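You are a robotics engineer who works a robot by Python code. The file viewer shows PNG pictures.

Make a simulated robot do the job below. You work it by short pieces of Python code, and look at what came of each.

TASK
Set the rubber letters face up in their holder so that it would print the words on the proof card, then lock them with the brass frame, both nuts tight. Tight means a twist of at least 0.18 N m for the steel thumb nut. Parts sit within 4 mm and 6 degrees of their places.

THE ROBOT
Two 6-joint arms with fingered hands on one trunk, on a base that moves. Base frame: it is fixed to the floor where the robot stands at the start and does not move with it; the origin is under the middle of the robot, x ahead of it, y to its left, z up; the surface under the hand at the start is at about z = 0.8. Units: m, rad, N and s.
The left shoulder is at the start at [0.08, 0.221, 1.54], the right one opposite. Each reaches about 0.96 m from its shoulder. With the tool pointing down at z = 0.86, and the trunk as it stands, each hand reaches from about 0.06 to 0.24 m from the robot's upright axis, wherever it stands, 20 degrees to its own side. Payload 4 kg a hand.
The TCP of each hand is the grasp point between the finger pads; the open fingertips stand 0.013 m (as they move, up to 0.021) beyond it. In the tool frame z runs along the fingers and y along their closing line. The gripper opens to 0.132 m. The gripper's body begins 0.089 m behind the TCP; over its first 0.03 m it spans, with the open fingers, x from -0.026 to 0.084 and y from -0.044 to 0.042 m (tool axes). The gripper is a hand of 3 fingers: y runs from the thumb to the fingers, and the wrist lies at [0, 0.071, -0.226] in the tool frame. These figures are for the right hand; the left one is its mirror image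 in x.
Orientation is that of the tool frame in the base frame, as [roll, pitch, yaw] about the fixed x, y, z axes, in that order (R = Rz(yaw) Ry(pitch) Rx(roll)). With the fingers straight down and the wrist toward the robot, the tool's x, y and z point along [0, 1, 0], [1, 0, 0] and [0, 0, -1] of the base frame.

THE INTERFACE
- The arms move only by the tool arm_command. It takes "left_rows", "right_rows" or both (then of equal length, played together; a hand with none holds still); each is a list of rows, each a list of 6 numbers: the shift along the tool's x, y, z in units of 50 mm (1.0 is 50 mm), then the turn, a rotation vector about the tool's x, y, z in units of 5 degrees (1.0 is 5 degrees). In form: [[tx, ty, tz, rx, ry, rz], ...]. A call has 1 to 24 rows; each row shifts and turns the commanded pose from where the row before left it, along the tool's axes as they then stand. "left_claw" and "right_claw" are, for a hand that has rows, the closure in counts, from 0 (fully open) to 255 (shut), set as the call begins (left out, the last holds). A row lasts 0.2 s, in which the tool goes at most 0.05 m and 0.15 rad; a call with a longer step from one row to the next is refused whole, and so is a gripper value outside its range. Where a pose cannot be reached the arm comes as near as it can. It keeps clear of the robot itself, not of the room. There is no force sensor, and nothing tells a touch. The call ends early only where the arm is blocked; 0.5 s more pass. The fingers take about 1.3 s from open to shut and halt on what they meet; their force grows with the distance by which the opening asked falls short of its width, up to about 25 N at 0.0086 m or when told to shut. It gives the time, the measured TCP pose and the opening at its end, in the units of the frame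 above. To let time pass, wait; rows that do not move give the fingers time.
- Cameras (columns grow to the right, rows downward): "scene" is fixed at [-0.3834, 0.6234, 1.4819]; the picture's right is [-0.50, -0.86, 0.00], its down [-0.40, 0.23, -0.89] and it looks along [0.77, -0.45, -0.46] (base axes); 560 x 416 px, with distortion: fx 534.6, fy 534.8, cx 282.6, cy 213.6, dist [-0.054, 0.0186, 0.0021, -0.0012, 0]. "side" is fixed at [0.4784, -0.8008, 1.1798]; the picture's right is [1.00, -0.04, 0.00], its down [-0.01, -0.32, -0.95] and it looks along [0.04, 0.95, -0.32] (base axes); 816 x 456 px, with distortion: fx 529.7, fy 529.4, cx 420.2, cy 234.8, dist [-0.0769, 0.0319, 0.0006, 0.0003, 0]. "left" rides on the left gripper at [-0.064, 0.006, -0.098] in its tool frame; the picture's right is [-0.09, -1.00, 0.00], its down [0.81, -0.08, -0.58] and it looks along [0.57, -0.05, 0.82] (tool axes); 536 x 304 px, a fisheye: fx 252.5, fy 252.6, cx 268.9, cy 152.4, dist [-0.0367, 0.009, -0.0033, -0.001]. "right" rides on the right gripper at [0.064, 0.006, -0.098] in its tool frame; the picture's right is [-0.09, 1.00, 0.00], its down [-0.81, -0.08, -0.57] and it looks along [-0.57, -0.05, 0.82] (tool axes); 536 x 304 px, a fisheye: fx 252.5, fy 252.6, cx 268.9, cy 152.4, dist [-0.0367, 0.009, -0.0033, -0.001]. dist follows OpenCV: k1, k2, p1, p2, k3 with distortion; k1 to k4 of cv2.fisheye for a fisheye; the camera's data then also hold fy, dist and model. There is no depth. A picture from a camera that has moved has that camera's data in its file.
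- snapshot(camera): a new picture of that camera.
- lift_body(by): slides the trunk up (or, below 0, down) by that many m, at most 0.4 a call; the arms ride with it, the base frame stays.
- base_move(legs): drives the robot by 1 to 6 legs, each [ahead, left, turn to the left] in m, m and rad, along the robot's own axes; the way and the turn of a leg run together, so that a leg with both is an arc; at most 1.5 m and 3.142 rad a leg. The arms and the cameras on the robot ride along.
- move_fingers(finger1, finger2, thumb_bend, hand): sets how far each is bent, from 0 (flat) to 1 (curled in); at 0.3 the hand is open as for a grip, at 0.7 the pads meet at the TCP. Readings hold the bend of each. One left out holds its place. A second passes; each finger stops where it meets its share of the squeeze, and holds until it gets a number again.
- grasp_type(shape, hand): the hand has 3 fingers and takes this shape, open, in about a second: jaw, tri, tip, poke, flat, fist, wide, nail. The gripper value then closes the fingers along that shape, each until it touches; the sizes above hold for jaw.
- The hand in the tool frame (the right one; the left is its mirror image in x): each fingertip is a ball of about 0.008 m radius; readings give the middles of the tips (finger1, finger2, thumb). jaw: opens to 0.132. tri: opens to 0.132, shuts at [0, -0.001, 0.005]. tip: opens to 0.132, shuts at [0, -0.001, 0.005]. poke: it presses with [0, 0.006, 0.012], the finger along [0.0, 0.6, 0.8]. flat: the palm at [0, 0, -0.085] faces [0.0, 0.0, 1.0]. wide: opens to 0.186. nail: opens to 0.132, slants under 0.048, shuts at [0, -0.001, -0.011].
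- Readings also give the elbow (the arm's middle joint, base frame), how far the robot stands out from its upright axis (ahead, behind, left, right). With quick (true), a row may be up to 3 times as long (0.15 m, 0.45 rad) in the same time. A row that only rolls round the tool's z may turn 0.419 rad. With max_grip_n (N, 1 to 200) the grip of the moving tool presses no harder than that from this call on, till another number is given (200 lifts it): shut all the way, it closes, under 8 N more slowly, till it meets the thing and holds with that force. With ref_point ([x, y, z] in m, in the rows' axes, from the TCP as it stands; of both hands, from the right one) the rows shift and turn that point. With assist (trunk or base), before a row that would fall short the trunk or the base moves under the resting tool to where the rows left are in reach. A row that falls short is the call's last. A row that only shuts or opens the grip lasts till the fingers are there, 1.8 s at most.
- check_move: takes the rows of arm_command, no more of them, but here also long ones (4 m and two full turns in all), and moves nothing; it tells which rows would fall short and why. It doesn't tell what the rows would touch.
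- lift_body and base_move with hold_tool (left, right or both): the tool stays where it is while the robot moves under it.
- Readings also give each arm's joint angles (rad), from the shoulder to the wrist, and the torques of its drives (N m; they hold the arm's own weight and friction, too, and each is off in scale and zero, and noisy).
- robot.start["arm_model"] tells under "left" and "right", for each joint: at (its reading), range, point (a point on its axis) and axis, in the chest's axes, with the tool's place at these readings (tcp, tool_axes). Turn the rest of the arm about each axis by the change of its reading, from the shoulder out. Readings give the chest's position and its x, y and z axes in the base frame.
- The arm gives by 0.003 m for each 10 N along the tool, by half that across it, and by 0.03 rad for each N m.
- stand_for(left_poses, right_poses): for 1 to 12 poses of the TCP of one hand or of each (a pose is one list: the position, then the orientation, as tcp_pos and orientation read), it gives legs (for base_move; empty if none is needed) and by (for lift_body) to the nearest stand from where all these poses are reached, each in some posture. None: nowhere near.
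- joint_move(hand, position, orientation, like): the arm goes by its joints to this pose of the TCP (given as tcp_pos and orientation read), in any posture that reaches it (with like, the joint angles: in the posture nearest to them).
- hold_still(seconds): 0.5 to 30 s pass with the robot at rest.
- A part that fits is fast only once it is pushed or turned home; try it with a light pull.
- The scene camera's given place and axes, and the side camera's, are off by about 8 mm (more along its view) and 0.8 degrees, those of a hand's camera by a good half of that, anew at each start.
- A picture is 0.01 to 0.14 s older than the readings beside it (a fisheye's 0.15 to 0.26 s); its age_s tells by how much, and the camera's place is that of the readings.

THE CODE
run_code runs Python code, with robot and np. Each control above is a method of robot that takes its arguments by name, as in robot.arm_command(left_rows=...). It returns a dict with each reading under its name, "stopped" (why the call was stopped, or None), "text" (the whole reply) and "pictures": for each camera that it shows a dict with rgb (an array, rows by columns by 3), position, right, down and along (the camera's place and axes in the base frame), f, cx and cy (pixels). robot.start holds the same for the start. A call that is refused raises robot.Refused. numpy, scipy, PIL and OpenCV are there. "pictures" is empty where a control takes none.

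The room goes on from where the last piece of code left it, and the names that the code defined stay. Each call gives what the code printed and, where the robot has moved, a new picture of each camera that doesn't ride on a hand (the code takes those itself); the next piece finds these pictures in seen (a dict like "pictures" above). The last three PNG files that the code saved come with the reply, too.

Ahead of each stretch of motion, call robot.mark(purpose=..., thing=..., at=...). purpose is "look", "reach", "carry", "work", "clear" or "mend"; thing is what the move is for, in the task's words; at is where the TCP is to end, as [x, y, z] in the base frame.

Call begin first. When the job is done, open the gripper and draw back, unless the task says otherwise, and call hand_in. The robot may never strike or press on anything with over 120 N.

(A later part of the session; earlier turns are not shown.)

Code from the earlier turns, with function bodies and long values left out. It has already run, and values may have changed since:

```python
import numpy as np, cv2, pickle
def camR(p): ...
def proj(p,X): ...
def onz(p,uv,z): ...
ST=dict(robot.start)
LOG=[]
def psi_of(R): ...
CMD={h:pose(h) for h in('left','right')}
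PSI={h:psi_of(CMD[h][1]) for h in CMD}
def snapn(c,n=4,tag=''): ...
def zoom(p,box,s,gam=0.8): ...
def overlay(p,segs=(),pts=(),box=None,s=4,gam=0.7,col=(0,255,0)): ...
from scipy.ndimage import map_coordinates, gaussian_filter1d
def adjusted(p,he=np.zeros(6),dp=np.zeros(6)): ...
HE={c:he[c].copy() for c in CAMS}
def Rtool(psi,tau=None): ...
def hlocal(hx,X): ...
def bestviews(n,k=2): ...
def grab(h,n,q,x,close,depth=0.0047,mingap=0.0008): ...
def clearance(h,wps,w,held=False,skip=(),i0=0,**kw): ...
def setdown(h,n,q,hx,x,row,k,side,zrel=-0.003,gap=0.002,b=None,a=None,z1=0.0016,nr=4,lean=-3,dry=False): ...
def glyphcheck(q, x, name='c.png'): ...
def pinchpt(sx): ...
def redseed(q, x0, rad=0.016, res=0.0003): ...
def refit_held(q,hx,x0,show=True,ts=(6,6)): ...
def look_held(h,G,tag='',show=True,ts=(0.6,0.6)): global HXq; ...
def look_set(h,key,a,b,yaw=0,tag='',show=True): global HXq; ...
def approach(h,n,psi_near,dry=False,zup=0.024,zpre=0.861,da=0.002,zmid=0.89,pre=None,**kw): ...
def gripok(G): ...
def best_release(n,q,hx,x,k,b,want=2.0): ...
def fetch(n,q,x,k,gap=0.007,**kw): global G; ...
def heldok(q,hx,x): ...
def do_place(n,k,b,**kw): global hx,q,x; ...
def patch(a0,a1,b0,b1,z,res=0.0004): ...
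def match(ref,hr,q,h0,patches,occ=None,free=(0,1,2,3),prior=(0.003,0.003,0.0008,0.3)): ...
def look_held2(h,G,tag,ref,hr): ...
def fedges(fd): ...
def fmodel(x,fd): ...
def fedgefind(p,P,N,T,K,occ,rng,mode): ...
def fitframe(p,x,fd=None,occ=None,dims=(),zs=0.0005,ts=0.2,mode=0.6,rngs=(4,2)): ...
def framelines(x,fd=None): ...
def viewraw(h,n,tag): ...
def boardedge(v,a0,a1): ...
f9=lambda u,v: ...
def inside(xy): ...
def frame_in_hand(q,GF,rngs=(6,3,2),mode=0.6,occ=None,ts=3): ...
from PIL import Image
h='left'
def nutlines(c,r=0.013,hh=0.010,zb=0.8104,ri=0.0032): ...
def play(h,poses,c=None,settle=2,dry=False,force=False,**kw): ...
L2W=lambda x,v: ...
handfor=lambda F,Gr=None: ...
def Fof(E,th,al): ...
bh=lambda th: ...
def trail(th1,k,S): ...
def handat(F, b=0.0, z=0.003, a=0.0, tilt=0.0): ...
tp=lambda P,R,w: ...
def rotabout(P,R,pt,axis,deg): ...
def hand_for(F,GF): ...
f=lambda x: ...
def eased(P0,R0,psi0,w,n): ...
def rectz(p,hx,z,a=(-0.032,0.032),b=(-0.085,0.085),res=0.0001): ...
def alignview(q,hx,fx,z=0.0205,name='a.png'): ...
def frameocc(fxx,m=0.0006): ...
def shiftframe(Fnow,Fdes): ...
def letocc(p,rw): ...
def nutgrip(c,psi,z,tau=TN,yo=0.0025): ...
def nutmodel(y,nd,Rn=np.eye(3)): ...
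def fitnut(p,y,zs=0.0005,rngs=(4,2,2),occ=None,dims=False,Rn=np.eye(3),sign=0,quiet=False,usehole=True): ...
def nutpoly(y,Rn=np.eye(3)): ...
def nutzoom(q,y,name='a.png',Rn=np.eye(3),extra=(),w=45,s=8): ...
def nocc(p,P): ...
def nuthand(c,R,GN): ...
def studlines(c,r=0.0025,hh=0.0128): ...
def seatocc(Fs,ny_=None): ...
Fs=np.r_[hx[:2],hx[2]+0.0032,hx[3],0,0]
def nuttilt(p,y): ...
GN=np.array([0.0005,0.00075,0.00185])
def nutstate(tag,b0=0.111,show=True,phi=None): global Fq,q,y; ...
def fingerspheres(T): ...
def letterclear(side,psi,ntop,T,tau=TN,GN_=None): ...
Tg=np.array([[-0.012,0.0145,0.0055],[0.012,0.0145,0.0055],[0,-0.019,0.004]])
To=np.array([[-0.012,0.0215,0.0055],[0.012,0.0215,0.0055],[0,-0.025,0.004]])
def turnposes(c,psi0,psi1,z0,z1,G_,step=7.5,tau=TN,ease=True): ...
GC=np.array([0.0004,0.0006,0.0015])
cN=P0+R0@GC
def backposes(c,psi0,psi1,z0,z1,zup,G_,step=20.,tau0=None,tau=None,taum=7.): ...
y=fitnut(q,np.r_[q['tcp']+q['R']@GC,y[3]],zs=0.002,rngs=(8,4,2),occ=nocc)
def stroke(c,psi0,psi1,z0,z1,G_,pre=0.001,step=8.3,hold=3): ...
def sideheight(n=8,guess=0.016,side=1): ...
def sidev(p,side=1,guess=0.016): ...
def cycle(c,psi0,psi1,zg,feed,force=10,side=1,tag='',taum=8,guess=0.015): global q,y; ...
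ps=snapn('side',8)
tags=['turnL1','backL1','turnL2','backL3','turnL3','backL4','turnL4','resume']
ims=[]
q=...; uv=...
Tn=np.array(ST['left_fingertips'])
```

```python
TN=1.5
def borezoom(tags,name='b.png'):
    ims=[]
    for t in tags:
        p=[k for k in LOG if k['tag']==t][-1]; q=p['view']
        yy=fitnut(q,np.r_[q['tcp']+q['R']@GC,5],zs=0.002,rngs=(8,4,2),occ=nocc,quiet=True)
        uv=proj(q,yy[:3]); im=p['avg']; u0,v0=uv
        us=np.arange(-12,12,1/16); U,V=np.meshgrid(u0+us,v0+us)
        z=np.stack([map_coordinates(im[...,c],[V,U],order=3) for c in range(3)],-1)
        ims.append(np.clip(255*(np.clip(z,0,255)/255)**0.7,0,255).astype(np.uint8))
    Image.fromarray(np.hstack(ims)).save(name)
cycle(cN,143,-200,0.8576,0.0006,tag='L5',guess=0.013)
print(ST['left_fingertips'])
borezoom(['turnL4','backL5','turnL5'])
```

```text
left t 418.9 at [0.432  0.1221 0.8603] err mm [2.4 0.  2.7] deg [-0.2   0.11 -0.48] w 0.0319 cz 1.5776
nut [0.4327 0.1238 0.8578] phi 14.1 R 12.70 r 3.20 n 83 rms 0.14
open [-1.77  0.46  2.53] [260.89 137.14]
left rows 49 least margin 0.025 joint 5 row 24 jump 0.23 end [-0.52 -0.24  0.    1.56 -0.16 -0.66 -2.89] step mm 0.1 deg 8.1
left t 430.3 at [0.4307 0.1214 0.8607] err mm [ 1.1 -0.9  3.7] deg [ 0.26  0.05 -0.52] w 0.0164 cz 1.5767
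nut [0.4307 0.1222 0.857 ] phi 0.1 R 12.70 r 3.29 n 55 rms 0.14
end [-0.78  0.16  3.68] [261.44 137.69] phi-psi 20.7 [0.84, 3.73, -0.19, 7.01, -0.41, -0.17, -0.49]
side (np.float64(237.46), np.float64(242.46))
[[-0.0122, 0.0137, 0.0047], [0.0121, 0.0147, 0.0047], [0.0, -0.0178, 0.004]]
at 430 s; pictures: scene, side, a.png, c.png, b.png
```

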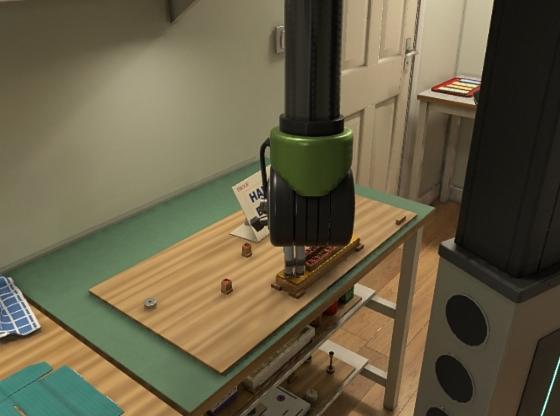

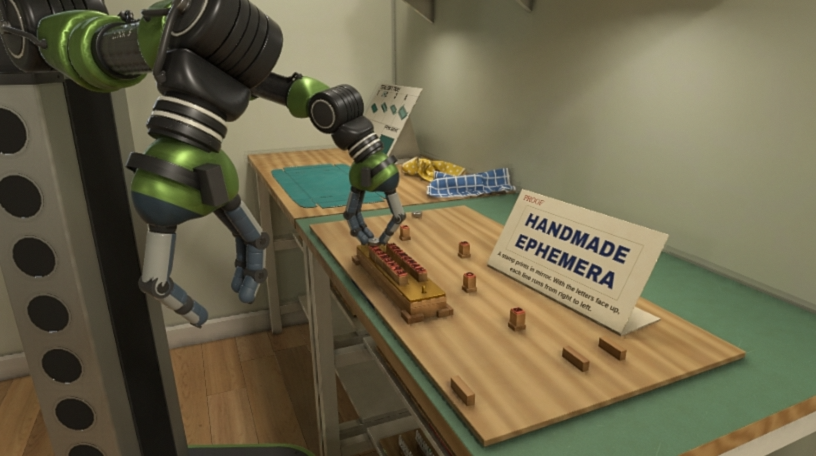

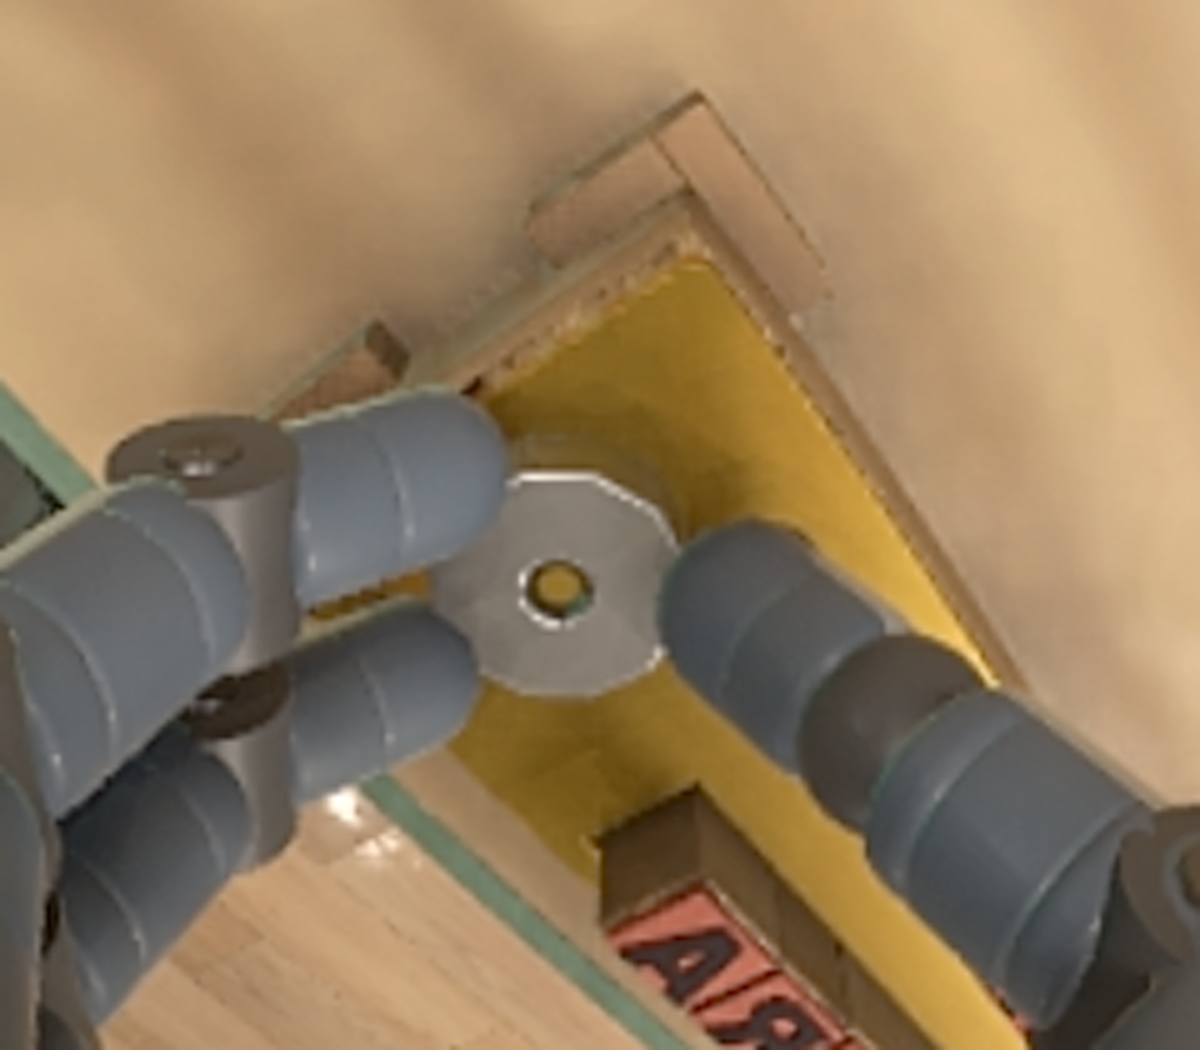

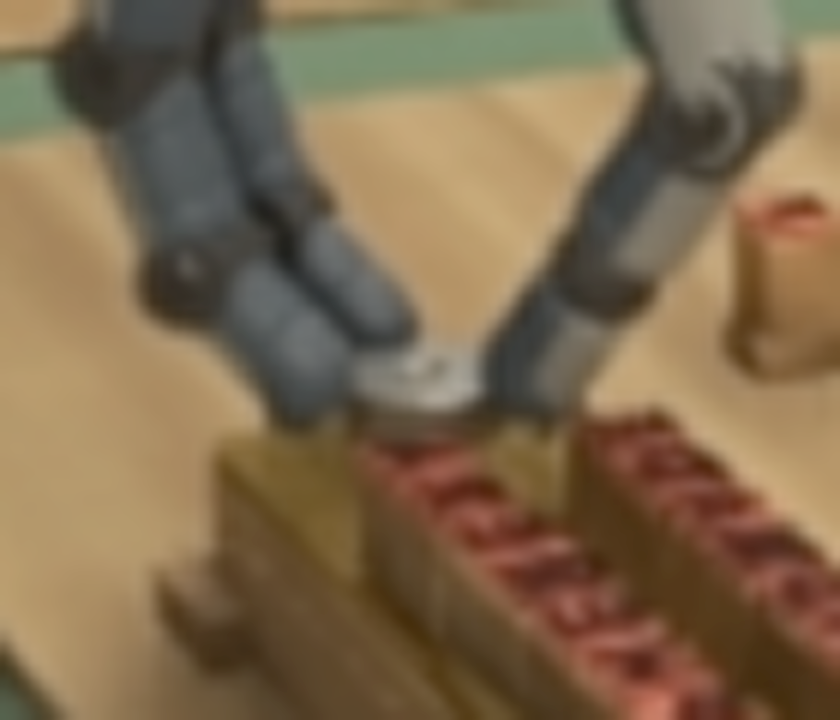

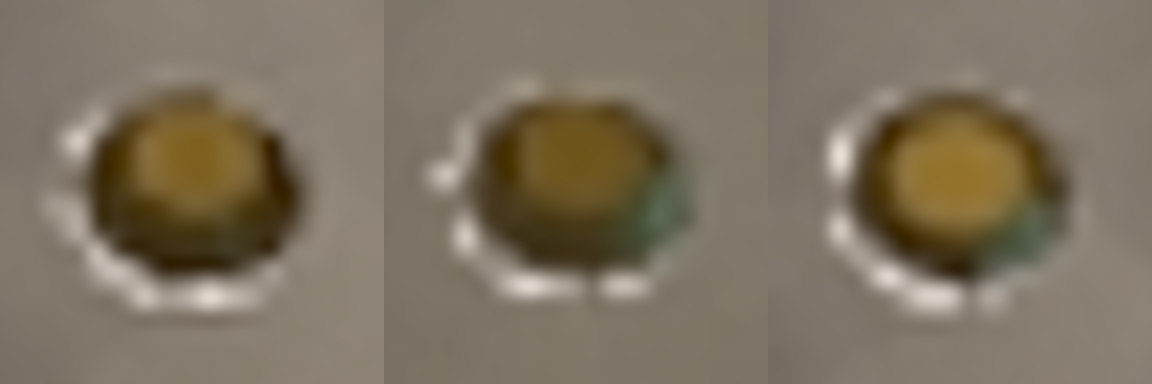

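```python
def look(tag):
    global q,y
    q=viewraw(h,4,tag)
    y=fitnut(q,np.r_[q['tcp']+q['R']@(GC+[0,0,0.0015]),y[3]],zs=0.002,rngs=(8,4,2),occ=nocc,quiet=True); g=(y[:3]-q['tcp'])@q['R']; d=(y[3]-psi_of(q['R']))%30
    print(tag,'g',(g*1000).round(2),'uv',proj(q,y[:3]).round(2),'phi %.1f phi-psi %.1f'%(y[3],d),'tq',ST[h+'_joint torques'][4:],ST[h+'_fingertips'])
    return d
def back(c,psi0,zg,tag,taum=8):
    poses=[CMD[h]]+backposes(c,PSI[h],psi0,CMD[h][0][2],zg,0.8765,GC,taum=taum)
    robot.mark(purpose='reach',thing='steel thumb nut',at=[float(v) for v in poses[-1][0]])
    play(h,poses,c=194,settle=1,quick=True); return look(tag)
def part(c,psi1,z1,tag,force=10,grip=False,step=8.3,hold=3):
    poses=([CMD[h]]*hold if grip else [])+turnposes(c,PSI[h],psi1,CMD[h][0][2],z1,GC,step=step,tau=TN)
    robot.mark(purpose='work',thing='steel thumb nut',at=[float(v) for v in poses[-1][0]])
    play(h,poses,c=255,settle=0,max_grip_n=force); return look(tag)
back(cN,143,0.8572,'backL6')
assert np.linalg.norm(proj(q,y[:3])-[261.5,138])<7
d=part(cN,-7,0.8567,'turnL6a',grip=True)
Image.fromarray(overlay(q,box=(150,20,390,230),s=5)).save('a.png'); borezoom(['backL5','backL6','turnL6a'])
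```

```text
left t 436.6 at [0.4307 0.1215 0.8606] err mm [ 1.1 -0.6  3.4] deg [ 0.29  0.1  -0.6 ] w 0.0316 cz 1.5767
backL6 g [-0.52 -0.19  2.79] uv [262.09 139.22] phi 28.0 phi-psi 5.6 tq [-0.01, 0.39, -0.48] [[-0.0118, 0.0239, 0.005], [0.0125, 0.0238, 0.0053], [-0.0001, -0.0253, 0.0041]]
left t 442.4 at [0.4307 0.121  0.8621] err mm [ 2.5 -0.8  5.4] deg [-0.21  0.18 -0.09] w 0.0171 cz 1.5771
turnL6a g [-1.53 -1.75  2.51] uv [265.59 137.96] phi 18.2 phi-psi 25.3 tq [0.7, -0.84, -0.79] [[-0.012, 0.0128, 0.0048], [0.0119, 0.0095, 0.0042], [0.0, -0.0175, 0.0025]]
at 442 s; pictures: scene, side, a.png, b.png
```

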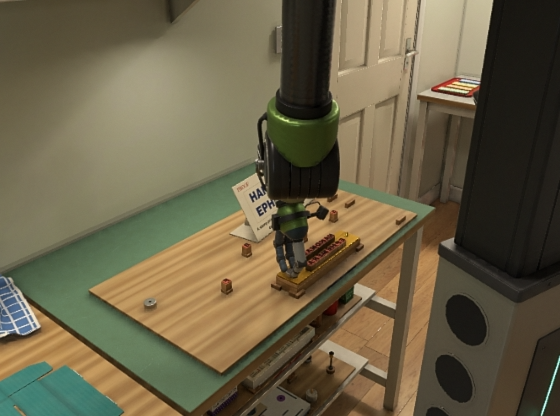

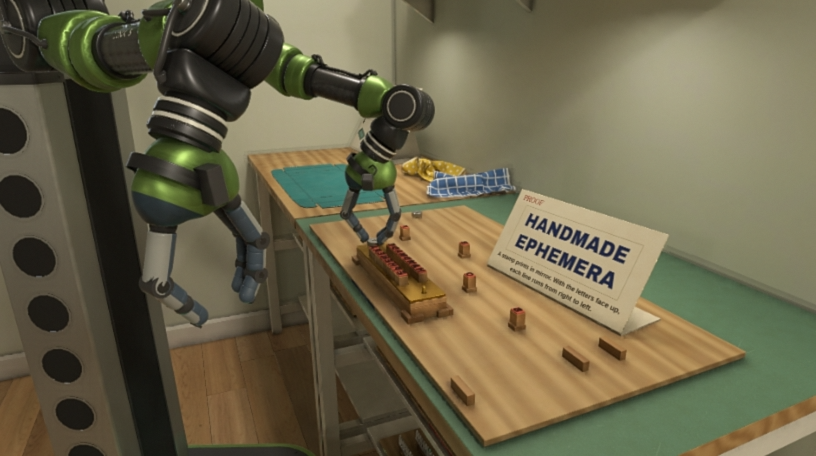

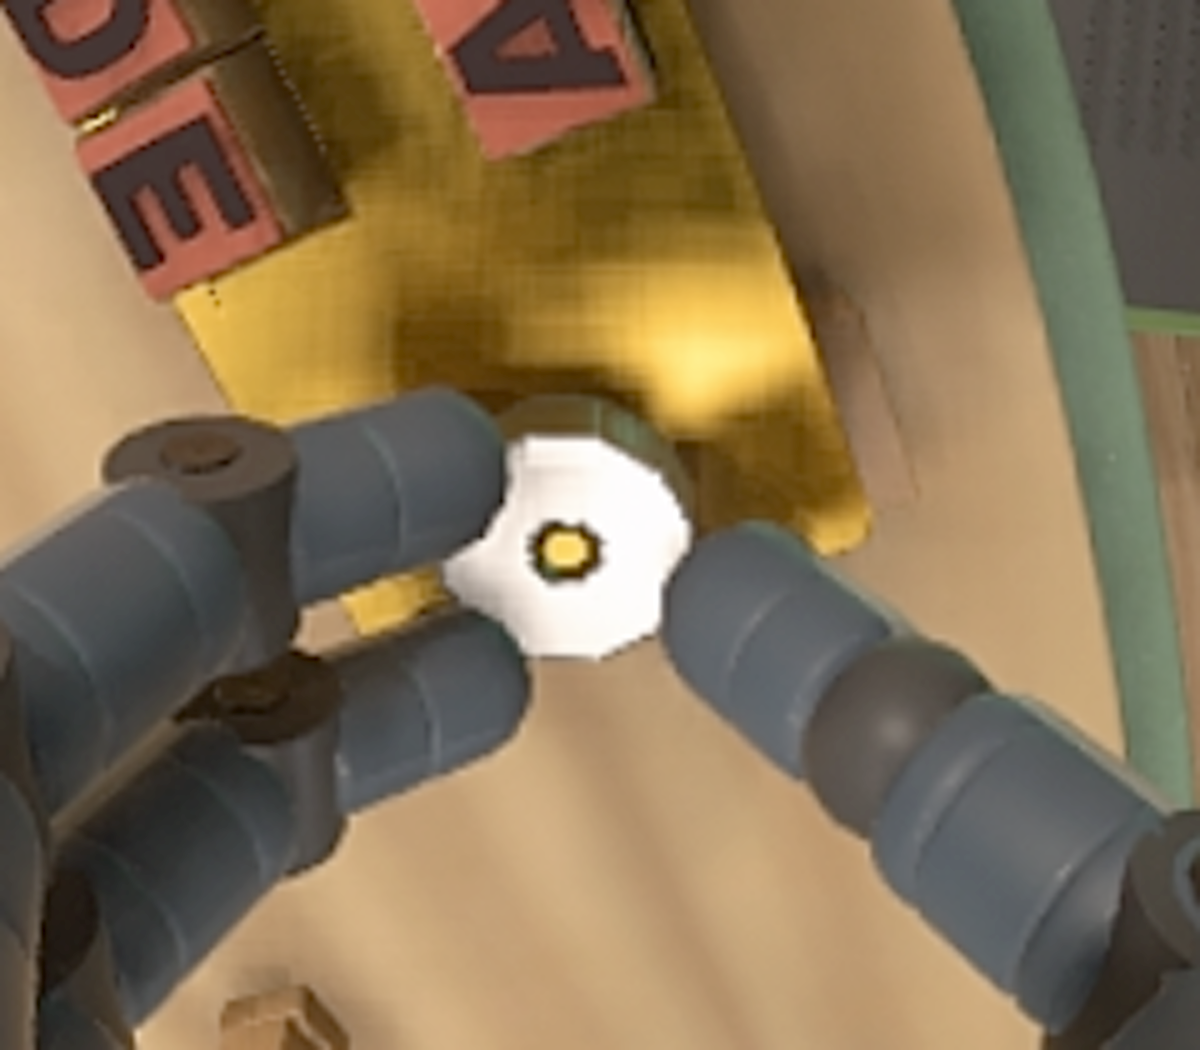

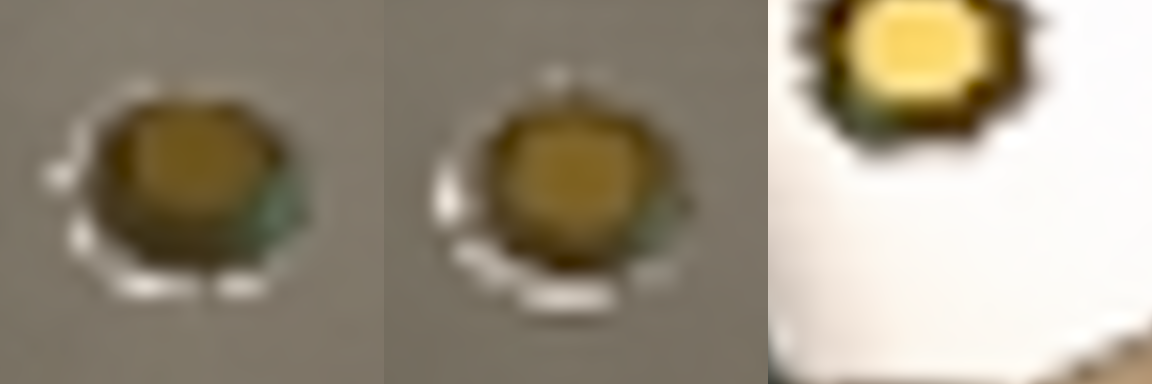

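```python
def ray(p,uv): 
    X=onz(p,np.array([uv],float),0.85)[0] if np.ndim(onz(p,np.array([uv],float),0.85))>1 else onz(p,np.array([uv],float),0.85); d=X-p['position']; return d/np.linalg.norm(d)
for zz in (0.855,0.857,0.859):
    X=np.ravel(onz(q,np.array([[263,130.]]),zz))
    yy=fitnut(q,np.r_[X,5],zs=0.004,rngs=(3,2,2),occ=nocc); print(((yy[:3]-q['tcp'])@q['R']*1000).round(2),(yy[3]-psi_of(q['R']))%30,proj(q,yy[:3]))
y=yy
Fq2,_=fitframe(q,Fs,occ=seatocc(Fs,y),zs=0.004,ts=0.2,rngs=(8,5,3,2)); print(Fq2,Fs, hlocal(Fq2,y[:3])*1000, hlocal(Fq2,q['tcp'])*1000)
Image.fromarray(overlay(q,framelines(Fq2)[:1]+nutpoly(y),box=(150,20,390,230),s=5)).save('a.png')
ps=snapn('side',8); print('side',sidev(ps,1,0.013)); 
uv=proj(adjusted(ps,HE['side']),L2W(Fs,[0,0.111,0.012])).astype(int); Image.fromarray(zoom(ps,(uv[0]-35,uv[1]-30,uv[0]+35,uv[1]+30),12,0.8)).save('c.png')
print(robot.start['arm_model']['left'])
```

```text
Traceback (most recent call last):
  File "code2", line 28, in onz
    v=np.atleast_2d(ray(p,uv)); t=(z-p['position'][2])/v[:,2]
                    ~~~^^^^^^
  File "code234", line 2, in ray
    X=onz(p,np.array([uv],float),0.85)[0] if np.ndim(onz(p,np.array([uv],float),0.85))>1 else onz(p,np.array([uv],float),0.85); d=X-p['position']; return d/np.linalg.norm(d)
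                                                     ~~~^^^^^^^^^^^^^^^^^^^^^^^^^^^^^
  File "code2", line 28, in onz
    v=np.atleast_2d(ray(p,uv)); t=(z-p['position'][2])/v[:,2]
                    ~~~^^^^^^
  File "code234", line 2, in ray
    X=onz(p,np.array([uv],float),0.85)[0] if np.ndim(onz(p,np.array([uv],float),0.85))>1 else onz(p,np.array([uv],float),0.85); d=X-p['position']; return d/np.linalg.norm(d)
                                                           ~~~~~~~~^^^^^^^^^^^^
ValueError: setting an array element with a sequence. The requested array would exceed the maximum number of dimension of 64.
at 442 s; pictures: none, as the robot has not moved
```

```python
def ray(p,uv):
    uv=np.asarray(uv,float).reshape(-1,1,2)
    K=np.array([[p['f'],0,p['cx']],[0,p['fy'],p['cy']],[0,0,1]])
    if p['model']=='fisheye': n=cv2.fisheye.undistortPoints(uv,K,np.array(p['dist'],float).reshape(4,1))
    else: n=cv2.undistortPoints(uv,K,np.array(p['dist'],float))
    n=n.reshape(-1,2); v=np.c_[n,np.ones(len(n))]@camR(p)
    v/=np.linalg.norm(v,axis=1)[:,None]
    return v[0] if len(v)==1 else v
for zz in (0.854,0.856,0.858):
    X=onz(q,[263,130.],zz)
    yy=fitnut(q,np.r_[X,5],zs=0.004,rngs=(3,2,2),occ=nocc); print(((yy[:3]-q['tcp'])@q['R']*1000).round(2),(yy[3]-psi_of(q['R']))%30,proj(q,yy[:3]))
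y=yy
Fq2,_=fitframe(q,Fs,occ=seatocc(Fs,y),zs=0.004,ts=0.2,rngs=(8,5,3,2)); print(Fq2,Fs, hlocal(Fq2,y[:3])*1000, hlocal(Fq2,q['tcp'])*1000)
Image.fromarray(overlay(q,framelines(Fq2)[:1]+nutpoly(y),box=(150,20,390,230),s=5)).save('a.png')
ps=snapn('side',8); print('side',sidev(ps,1,0.013)); 
uv=proj(adjusted(ps,HE['side']),L2W(Fs,[0,0.111,0.012])).astype(int); Image.fromarray(zoom(ps,(uv[0]-35,uv[1]-30,uv[0]+35,uv[1]+30),12,0.8)).save('c.png')
print(robot.start['arm_model']['left'])
```

```text
nut [0.4307 0.1202 0.8512] phi 12.4 R 12.70 r 3.65 n 56 rms 0.21
[-0.72 -0.18 10.93] 19.47758268780642 [262.41301874 130.12433194]
nut [0.4307 0.1201 0.8515] phi 11.9 R 12.70 r 3.67 n 55 rms 0.17
[-0.9  -0.14 10.64] 19.009016478476212 [262.3560674  130.11491437]
nut [0.4307 0.1202 0.8511] phi 13.0 R 12.70 r 3.66 n 53 rms 0.19
[-0.77 -0.2  10.97] 20.121091420558038 [262.48018907 130.01103981]
frame [ 0.4684  0.0164  0.8407 20.3654 -0.0101  0.0059] {} {np.str_('in'): 8, np.str_('wo'): 4, np.str_('out'): 16, np.str_('end'): 0, np.str_('oend'): 0} rms 0.11
[ 0.46840063  0.01635017  0.8406738  20.3653741  -0.01012249  0.00591095] [ 0.4717  0.0175  0.8414 21.45    0.      0.    ] [  0.74633287 110.47979002  10.47386209] [  1.07245245 111.22466711  21.44596312]
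side (np.float64(240.56), np.float64(242.51))
{'at': [1.19031, 0.53512, 0.0, 1.1767, -0.68714, -1.92108, -1.3645], 'range': [[-1.8675, 1.8675], [-1.15192, 2.16421], [0.0, 0.0], [0.03491, 2.56563], [-2.86234, 2.86234], [-2.00713, 2.00713], [-3.00197, 3.00197]], 'point': [[0.0755, 0.2178, 0.1044], [0.0758, 0.218, 0.0008], [0.0973, 0.2714, -0.0959], [0.1597, 0.4264, -0.3019], [0.202, 0.532, -0.3237], [0.2874, 0.7457, -0.2904], [0.2427, 0.7459, -0.3442]], 'axis': [[-0.0027, -0.0019, 1.0], [0.9285, -0.3713, 0.0019], [0.0, 0.0, 0.0], [0.9285, -0.3713, 0.0019], [-0.3673, -0.919, -0.1433], [0.7526, -0.2031, -0.6264], [0.6394, -0.002, 0.7689]], 'slides': [False, False, False, False, False, False, False], 'tcp': [0.2177, 0.7463, -0.5163], 'tool_axes': [[-0.0001, 1.0, 0.0027], [1.0, 0.0, 0.0044], [0.0044, 0.0027, -1.0]]}
at 442 s; pictures: a.png, c.png
```

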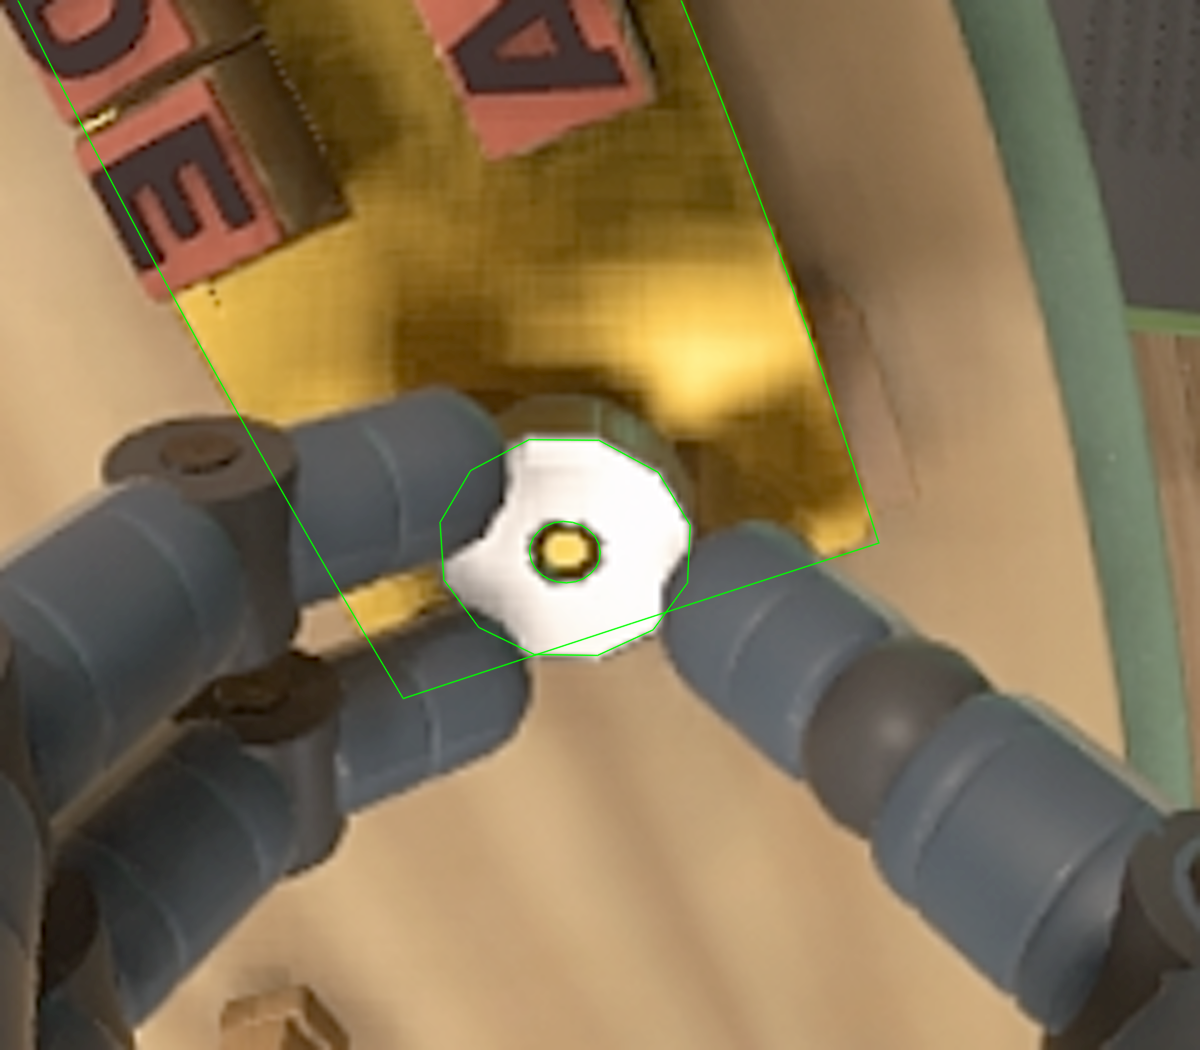

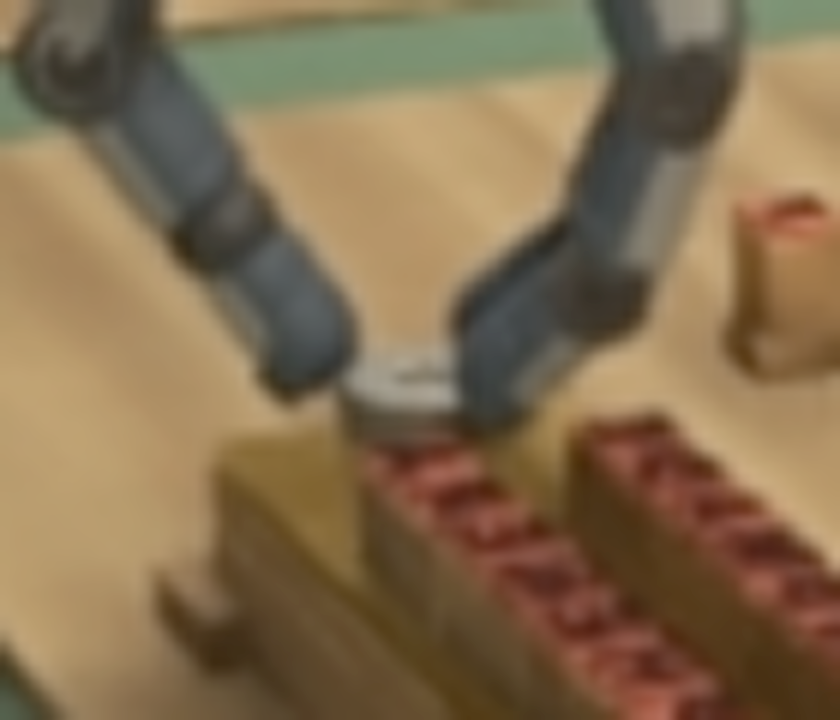

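```python
for t in ['gripN1','overSL','onSL3','turnL1','backL1','turnL2','backL3','turnL3','backL4','turnL4','backL5','turnL5','backL6']:
    p=[k for k in LOG if k['tag']==t][-1]; q_=p['view']
    yy=fitnut(q_,np.r_[q_['tcp']+q_['R']@(GC+[0,0,0.001]),5],zs=0.02,rngs=(8,4,2,2),occ=nocc,quiet=True)
    g=(yy[:3]-q_['tcp'])@q_['R']; uv=proj(q_,yy[:3])
    d=ray(q_,uv)@q_['R']; o=(q_['position']-q_['tcp'])@q_['R']; gz=(o+d*(0.0005-o[0])/d[0])[2]
    s=''
    if t[:4] in('turn','back'):
        try:
            F_,_=fitframe(q_,Fs,occ=seatocc(Fs,yy),zs=0.01,ts=0.05,rngs=(8,5,3,2)); s=(hlocal(F_,q_['tcp'])*1000).round(1),(hlocal(F_,yy[:3])*1000).round(1)
        except Exception as e: s=str(e)
    print(t,'g',(g*1000).round(2),'gz if gx=.5: %.2f'%(gz*1000),'tcp z %.4f cmd %.4f'%(q_['tcp'][2],q_['cmd'][0][2]),s)
Topen=np.array([[-0.012,0.024,0.005],[0.012,0.024,0.005],[0,-0.0253,0.004]])
for T_ in(Topen,Tn): print(' '.join('%5.1f'%(letterclear(1,ps_,0.8556-Fs[2]-0.0015,T_,0,GC)*1000) for ps_ in range(80,-30,-7)))
print(' '.join('%5d'%p for p in range(80,-30,-7)))
```

```text
gripN1 g [1.08 0.82 3.06] gz if gx=.5: 2.15 tcp z 0.8248 cmd 0.8255 
overSL g [0.32 0.77 1.55] gz if gx=.5: 1.83 tcp z 0.8863 cmd 0.8877 
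onSL3 g [0.16 0.36 0.3 ] gz if gx=.5: 0.83 tcp z 0.8612 cmd 0.8592 
frame [ 0.4708  0.0185  0.8427 21.7925 -0.0001  0.    ] {} {np.str_('in'): 0, np.str_('wo'): 0, np.str_('out'): 7, np.str_('end'): 6, np.str_('oend'): 4} rms 0.05
turnL1 g [-1.16  0.51 -1.99] gz if gx=.5: 0.55 tcp z 0.8595 cmd 0.8592 (array([  1.4, 109.6,  16.8]), array([  1.8, 110.8,  18.8]))
frame [ 0.4711  0.0184  0.8422 21.746   0.0003  0.0002] {} {np.str_('in'): 0, np.str_('wo'): 8, np.str_('out'): 47, np.str_('end'): 6, np.str_('oend'): 17} rms 0.09
backL1 g [-1.65  0.07 -0.73] gz if gx=.5: 2.64 tcp z 0.8612 cmd 0.8617 (array([  0.9, 109.9,  19. ]), array([  2.3, 110.8,  19.7]))
frame [ 0.4703  0.0193  0.8429 21.6089 -0.0001 -0.    ] {} {np.str_('in'): 0, np.str_('wo'): 0, np.str_('out'): 9, np.str_('end'): 6, np.str_('oend'): 6} rms 0.06
turnL2 g [-1.3   0.07 -0.24] gz if gx=.5: 2.58 tcp z 0.8596 cmd 0.8597 (array([  0.6, 109.4,  16.7]), array([  1.4, 110.4,  16.9]))
frame [ 0.4703  0.017   0.8408 22.0331  0.0014  0.0002] {} {np.str_('in'): 0, np.str_('wo'): 0, np.str_('out'): 49, np.str_('end'): 6, np.str_('oend'): 16} rms 0.06
backL3 g [-1.52 -0.06  2.07] gz if gx=.5: 5.31 tcp z 0.8617 cmd 0.8607 (array([  0.9, 110. ,  20.9]), array([  2.2, 110.8,  18.9]))
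frame [ 0.4711  0.017   0.8423 21.6185  0.     -0.    ] {} {np.str_('in'): 0, np.str_('wo'): 0, np.str_('out'): 9, np.str_('end'): 0, np.str_('oend'): 4} rms 0.09
turnL3 g [-0.92 -0.3   0.99] gz if gx=.5: 3.23 tcp z 0.8611 cmd 0.8591 (array([  0.8, 110.3,  18.8]), array([  1.6, 110.8,  17.8]))
frame [ 0.4713  0.0176  0.8425 21.5222 -0.0002  0.    ] {} {np.str_('in'): 0, np.str_('wo'): 0, np.str_('out'): 46, np.str_('end'): 0, np.str_('oend'): 17} rms 0.08
backL4 g [-1.2  -0.35  2.24] gz if gx=.5: 4.97 tcp z 0.8613 cmd 0.8590 (array([  0.5, 109.8,  18.8]), array([  1.6, 110.2,  16.5]))
frame [ 0.4713  0.018   0.8426 21.5376 -0.     -0.    ] {} {np.str_('in'): 0, np.str_('wo'): 0, np.str_('out'): 9, np.str_('end'): 6, np.str_('oend'): 4} rms 0.06
turnL4 g [-1.19 -1.01  1.81] gz if gx=.5: 4.50 tcp z 0.8597 cmd 0.8575 (array([ -0.1, 110.2,  17.1]), array([  1.4, 110.4,  15.2]))
frame [ 0.4717  0.0198  0.8406 21.6759  0.0011  0.    ] {} {np.str_('in'): 0, np.str_('wo'): 13, np.str_('out'): 47, np.str_('end'): 6, np.str_('oend'): 13} rms 0.09
backL5 g [-1.74  0.45  2.6 ] gz if gx=.5: 6.23 tcp z 0.8603 cmd 0.8576 (array([  0.9, 109.7,  19.7]), array([  2.1, 111. ,  17.1]))
frame [ 0.47    0.0188  0.8425 21.4686 -0.0001 -0.    ] {} {np.str_('in'): 0, np.str_('wo'): 0, np.str_('out'): 9, np.str_('end'): 6, np.str_('oend'): 3} rms 0.07
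turnL5 g [-0.57  0.13  4.07] gz if gx=.5: 5.79 tcp z 0.8607 cmd 0.8570 (array([  1. , 109.9,  18.2]), array([  1.2, 110.5,  14.2]))
frame [ 0.4702  0.0179  0.8417 21.6917  0.001   0.0002] {} {np.str_('in'): 0, np.str_('wo'): 0, np.str_('out'): 46, np.str_('end'): 6, np.str_('oend'): 16} rms 0.06
backL6 g [-0.48 -0.19  2.86] gz if gx=.5: 4.41 tcp z 0.8606 cmd 0.8572 (array([  1.6, 110.9,  18.9]), array([  2.1, 111. ,  16.1]))
 -0.4   1.5   4.3   8.0  12.3  16.4  20.5  22.2  19.2  16.1  12.3   8.0   4.1   0.4  -1.9  -3.4
  2.2   4.2   6.5   9.5  13.1  16.9  20.8  19.7  18.0  14.6  11.1   8.1   5.5   3.2   1.4  -0.0
   80    73    66    59    52    45    38    31    24    17    10     3    -4   -11   -18   -25
at 442 s; pictures: none, as the robot has not moved
```

```python
def look(tag,gz=0.003,uv0=None):
    global q,y
    q=viewraw(h,4,tag); best=None
    y=fitnut(q,np.r_[q['tcp']+q['R']@np.r_[GC[:2],gz],y[3]],zs=0.003,rngs=(8,4,2,2),occ=nocc,quiet=True); g=(y[:3]-q['tcp'])@q['R']; d=(y[3]-psi_of(q['R']))%30
    print(tag,'g',(g*1000).round(2),'uv',proj(q,y[:3]).round(2),'phi %.1f phi-psi %.1f'%(y[3],d),'tq',ST[h+'_joint torques'][4:],ST[h+'_fingertips'])
    Image.fromarray(overlay(q,nutpoly(y),box=(150,20,390,230),s=5)).save('a.png')
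    return d
TN=0.0
z0=CMD[h][0][2]; poses=[CMD[h]]*2; n=8
for i in range(1,n+1):
    u=i/n; u=u*u*(3-2*u); R=Rtool(-7+72*u,1.5*(1-u)); P=np.r_[cN[:2],0]-R@GC; P[2]=z0+(0.8534-z0)*u**1.5; poses.append((P,R))
robot.mark(purpose='reach',thing='steel thumb nut',at=[float(v) for v in poses[-1][0]])
play(h,poses,c=194,settle=1,quick=True)
look('preT1',0.002)
F_,_=fitframe(q,Fs,occ=seatocc(Fs,y),zs=0.01,ts=0.05,rngs=(8,5,3,2)); print((hlocal(F_,q['tcp'])*1000).round(1),(hlocal(F_,y[:3])*1000).round(1))
ps=snapn('side',8); uv=proj(adjusted(ps,HE['side']),L2W(Fs,[0,0.111,0.012])).astype(int); Image.fromarray(zoom(ps,(uv[0]-35,uv[1]-30,uv[0]+35,uv[1]+30),12,0.8)).save('c.png')
```

```text
left t 445.7 at [0.432  0.1211 0.8577] err mm [ 3.  -0.3  4.3] deg [-0.01  0.32 -0.53] w 0.0321 cz 1.577
preT1 g [-2.59 -1.84  0.26] uv [265.96 138.61] phi 15.8 phi-psi 11.4 tq [0.16, -0.2, -0.38] [[-0.0118, 0.0239, 0.0044], [0.0121, 0.024, 0.0055], [0.0001, -0.0249, 0.0032]]
frame [ 0.4714  0.0174  0.8412 21.572  -0.0003 -0.    ] {} {np.str_('in'): 20, np.str_('wo'): 0, np.str_('out'): 8, np.str_('end'): 0, np.str_('oend'): 0} rms 0.05
[  1.5 110.9  16.5] [  1.9 107.8  16.3]
at 446 s; pictures: scene, side, a.png, c.png
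```

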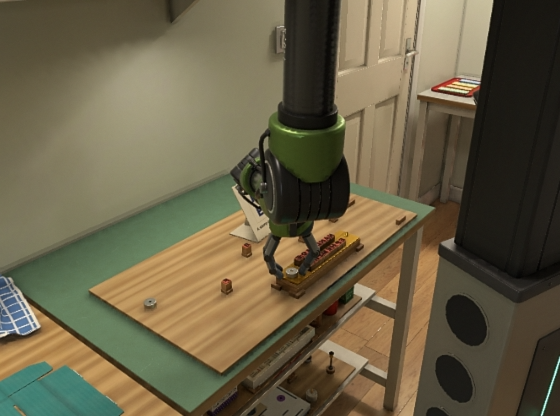

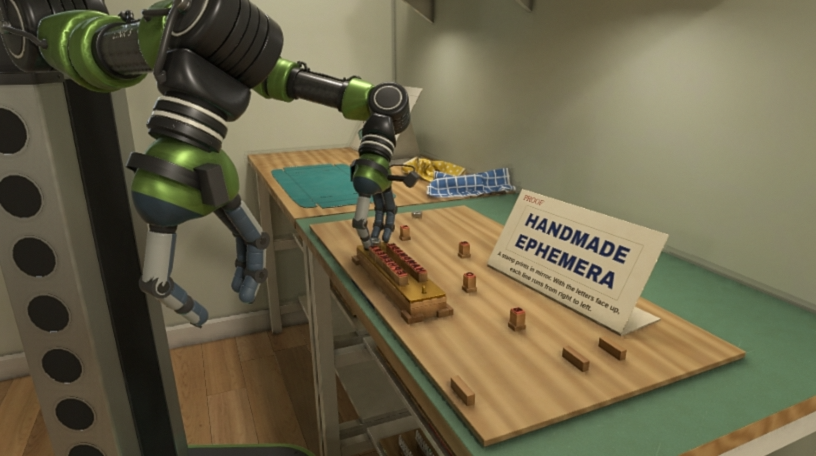

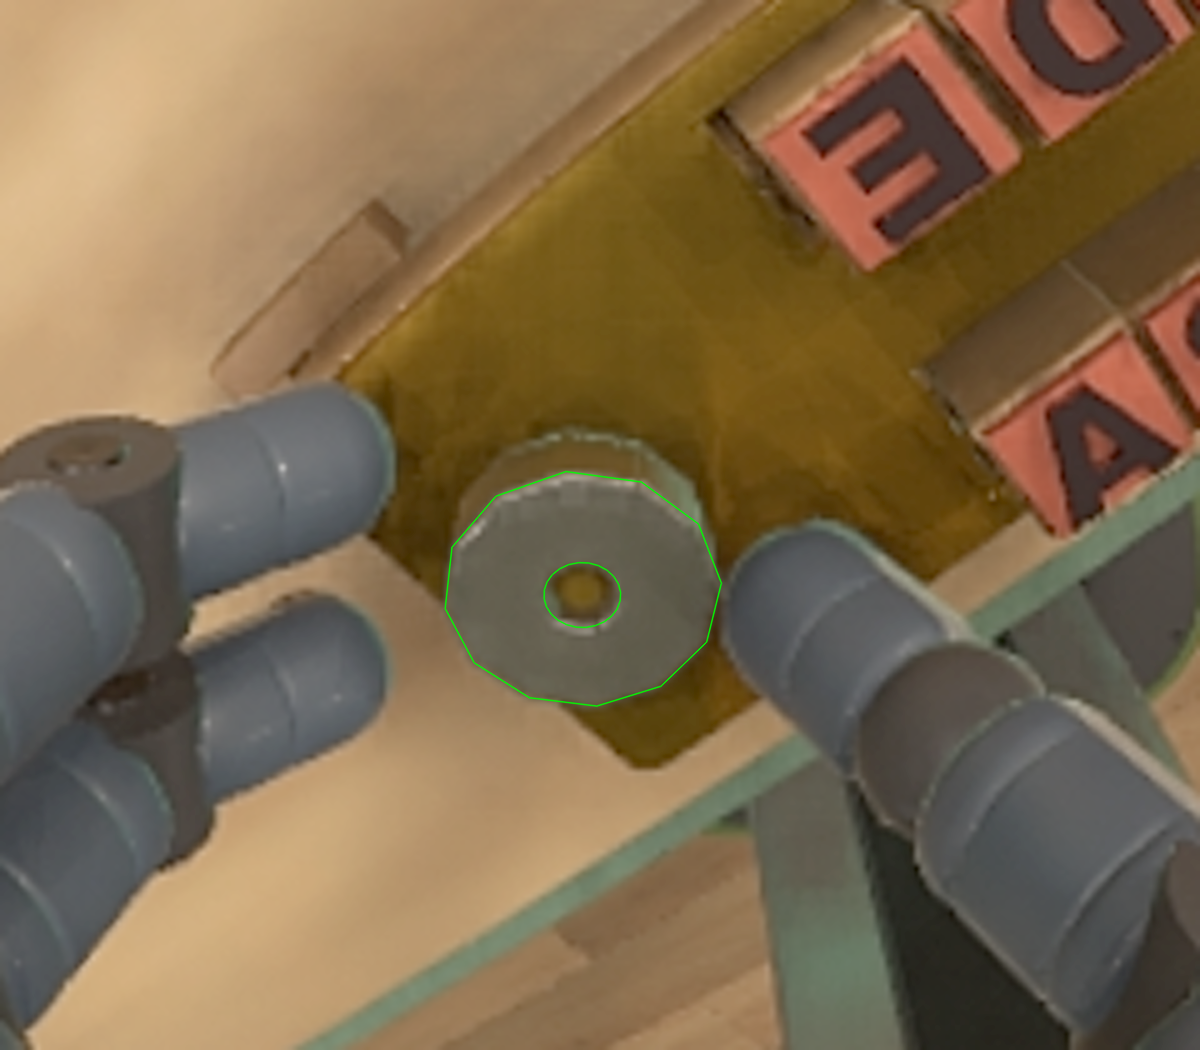

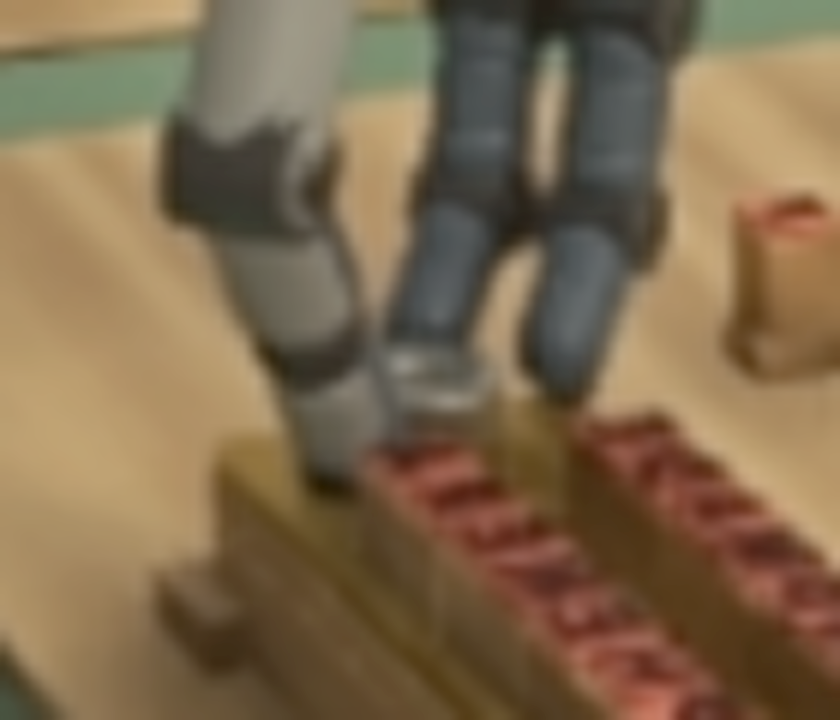

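```python
cN=cN+[-0.0001,-0.0020,0]
R=Rtool(65,0); P=np.r_[cN[:2],0]-R@GC; P[2]=0.8521
poses=[(P,R)]*5+turnposes(cN,65,5,0.8521,0.8519,GC,step=6.,tau=0)
robot.mark(purpose='work',thing='steel thumb nut',at=[float(v) for v in poses[-1][0]])
play(h,poses[:1],settle=0)
play(h,poses[1:],c=255,settle=0,max_grip_n=25)
look('T1',0.002); print(ST['left_joint torques'])
ps=snapn('side',8); uv=proj(adjusted(ps,HE['side']),L2W(Fs,[0,0.111,0.012])).astype(int); Image.fromarray(zoom(ps,(uv[0]-35,uv[1]-30,uv[0]+35,uv[1]+30),12,0.8)).save('c.png')
```

```text
left t 446.3 at [0.4304 0.1195 0.8572] err mm [1.5 0.1 5.1] deg [-0.01  0.32 -0.64] w 0.0317 cz 1.5766
left t 450.2 at [0.4276 0.1232 0.8557] err mm [-0.6  3.5  3.8] deg [0.16 0.16 0.05] w 0.0197 cz 1.5764
T1 g [-1.72  0.4  -0.13] uv [260.9 140.3] phi 27.6 phi-psi 22.5 tq [1.88, 0.83, -1.54] [[-0.0118, 0.0189, 0.0042], [0.0116, 0.0062, 0.0023], [0.0001, -0.0139, 0.0018]]
[-1.65, 16.4, 0.53, 9.67, 1.88, 0.83, -1.54]
at 450 s; pictures: scene, side, a.png, c.png
```

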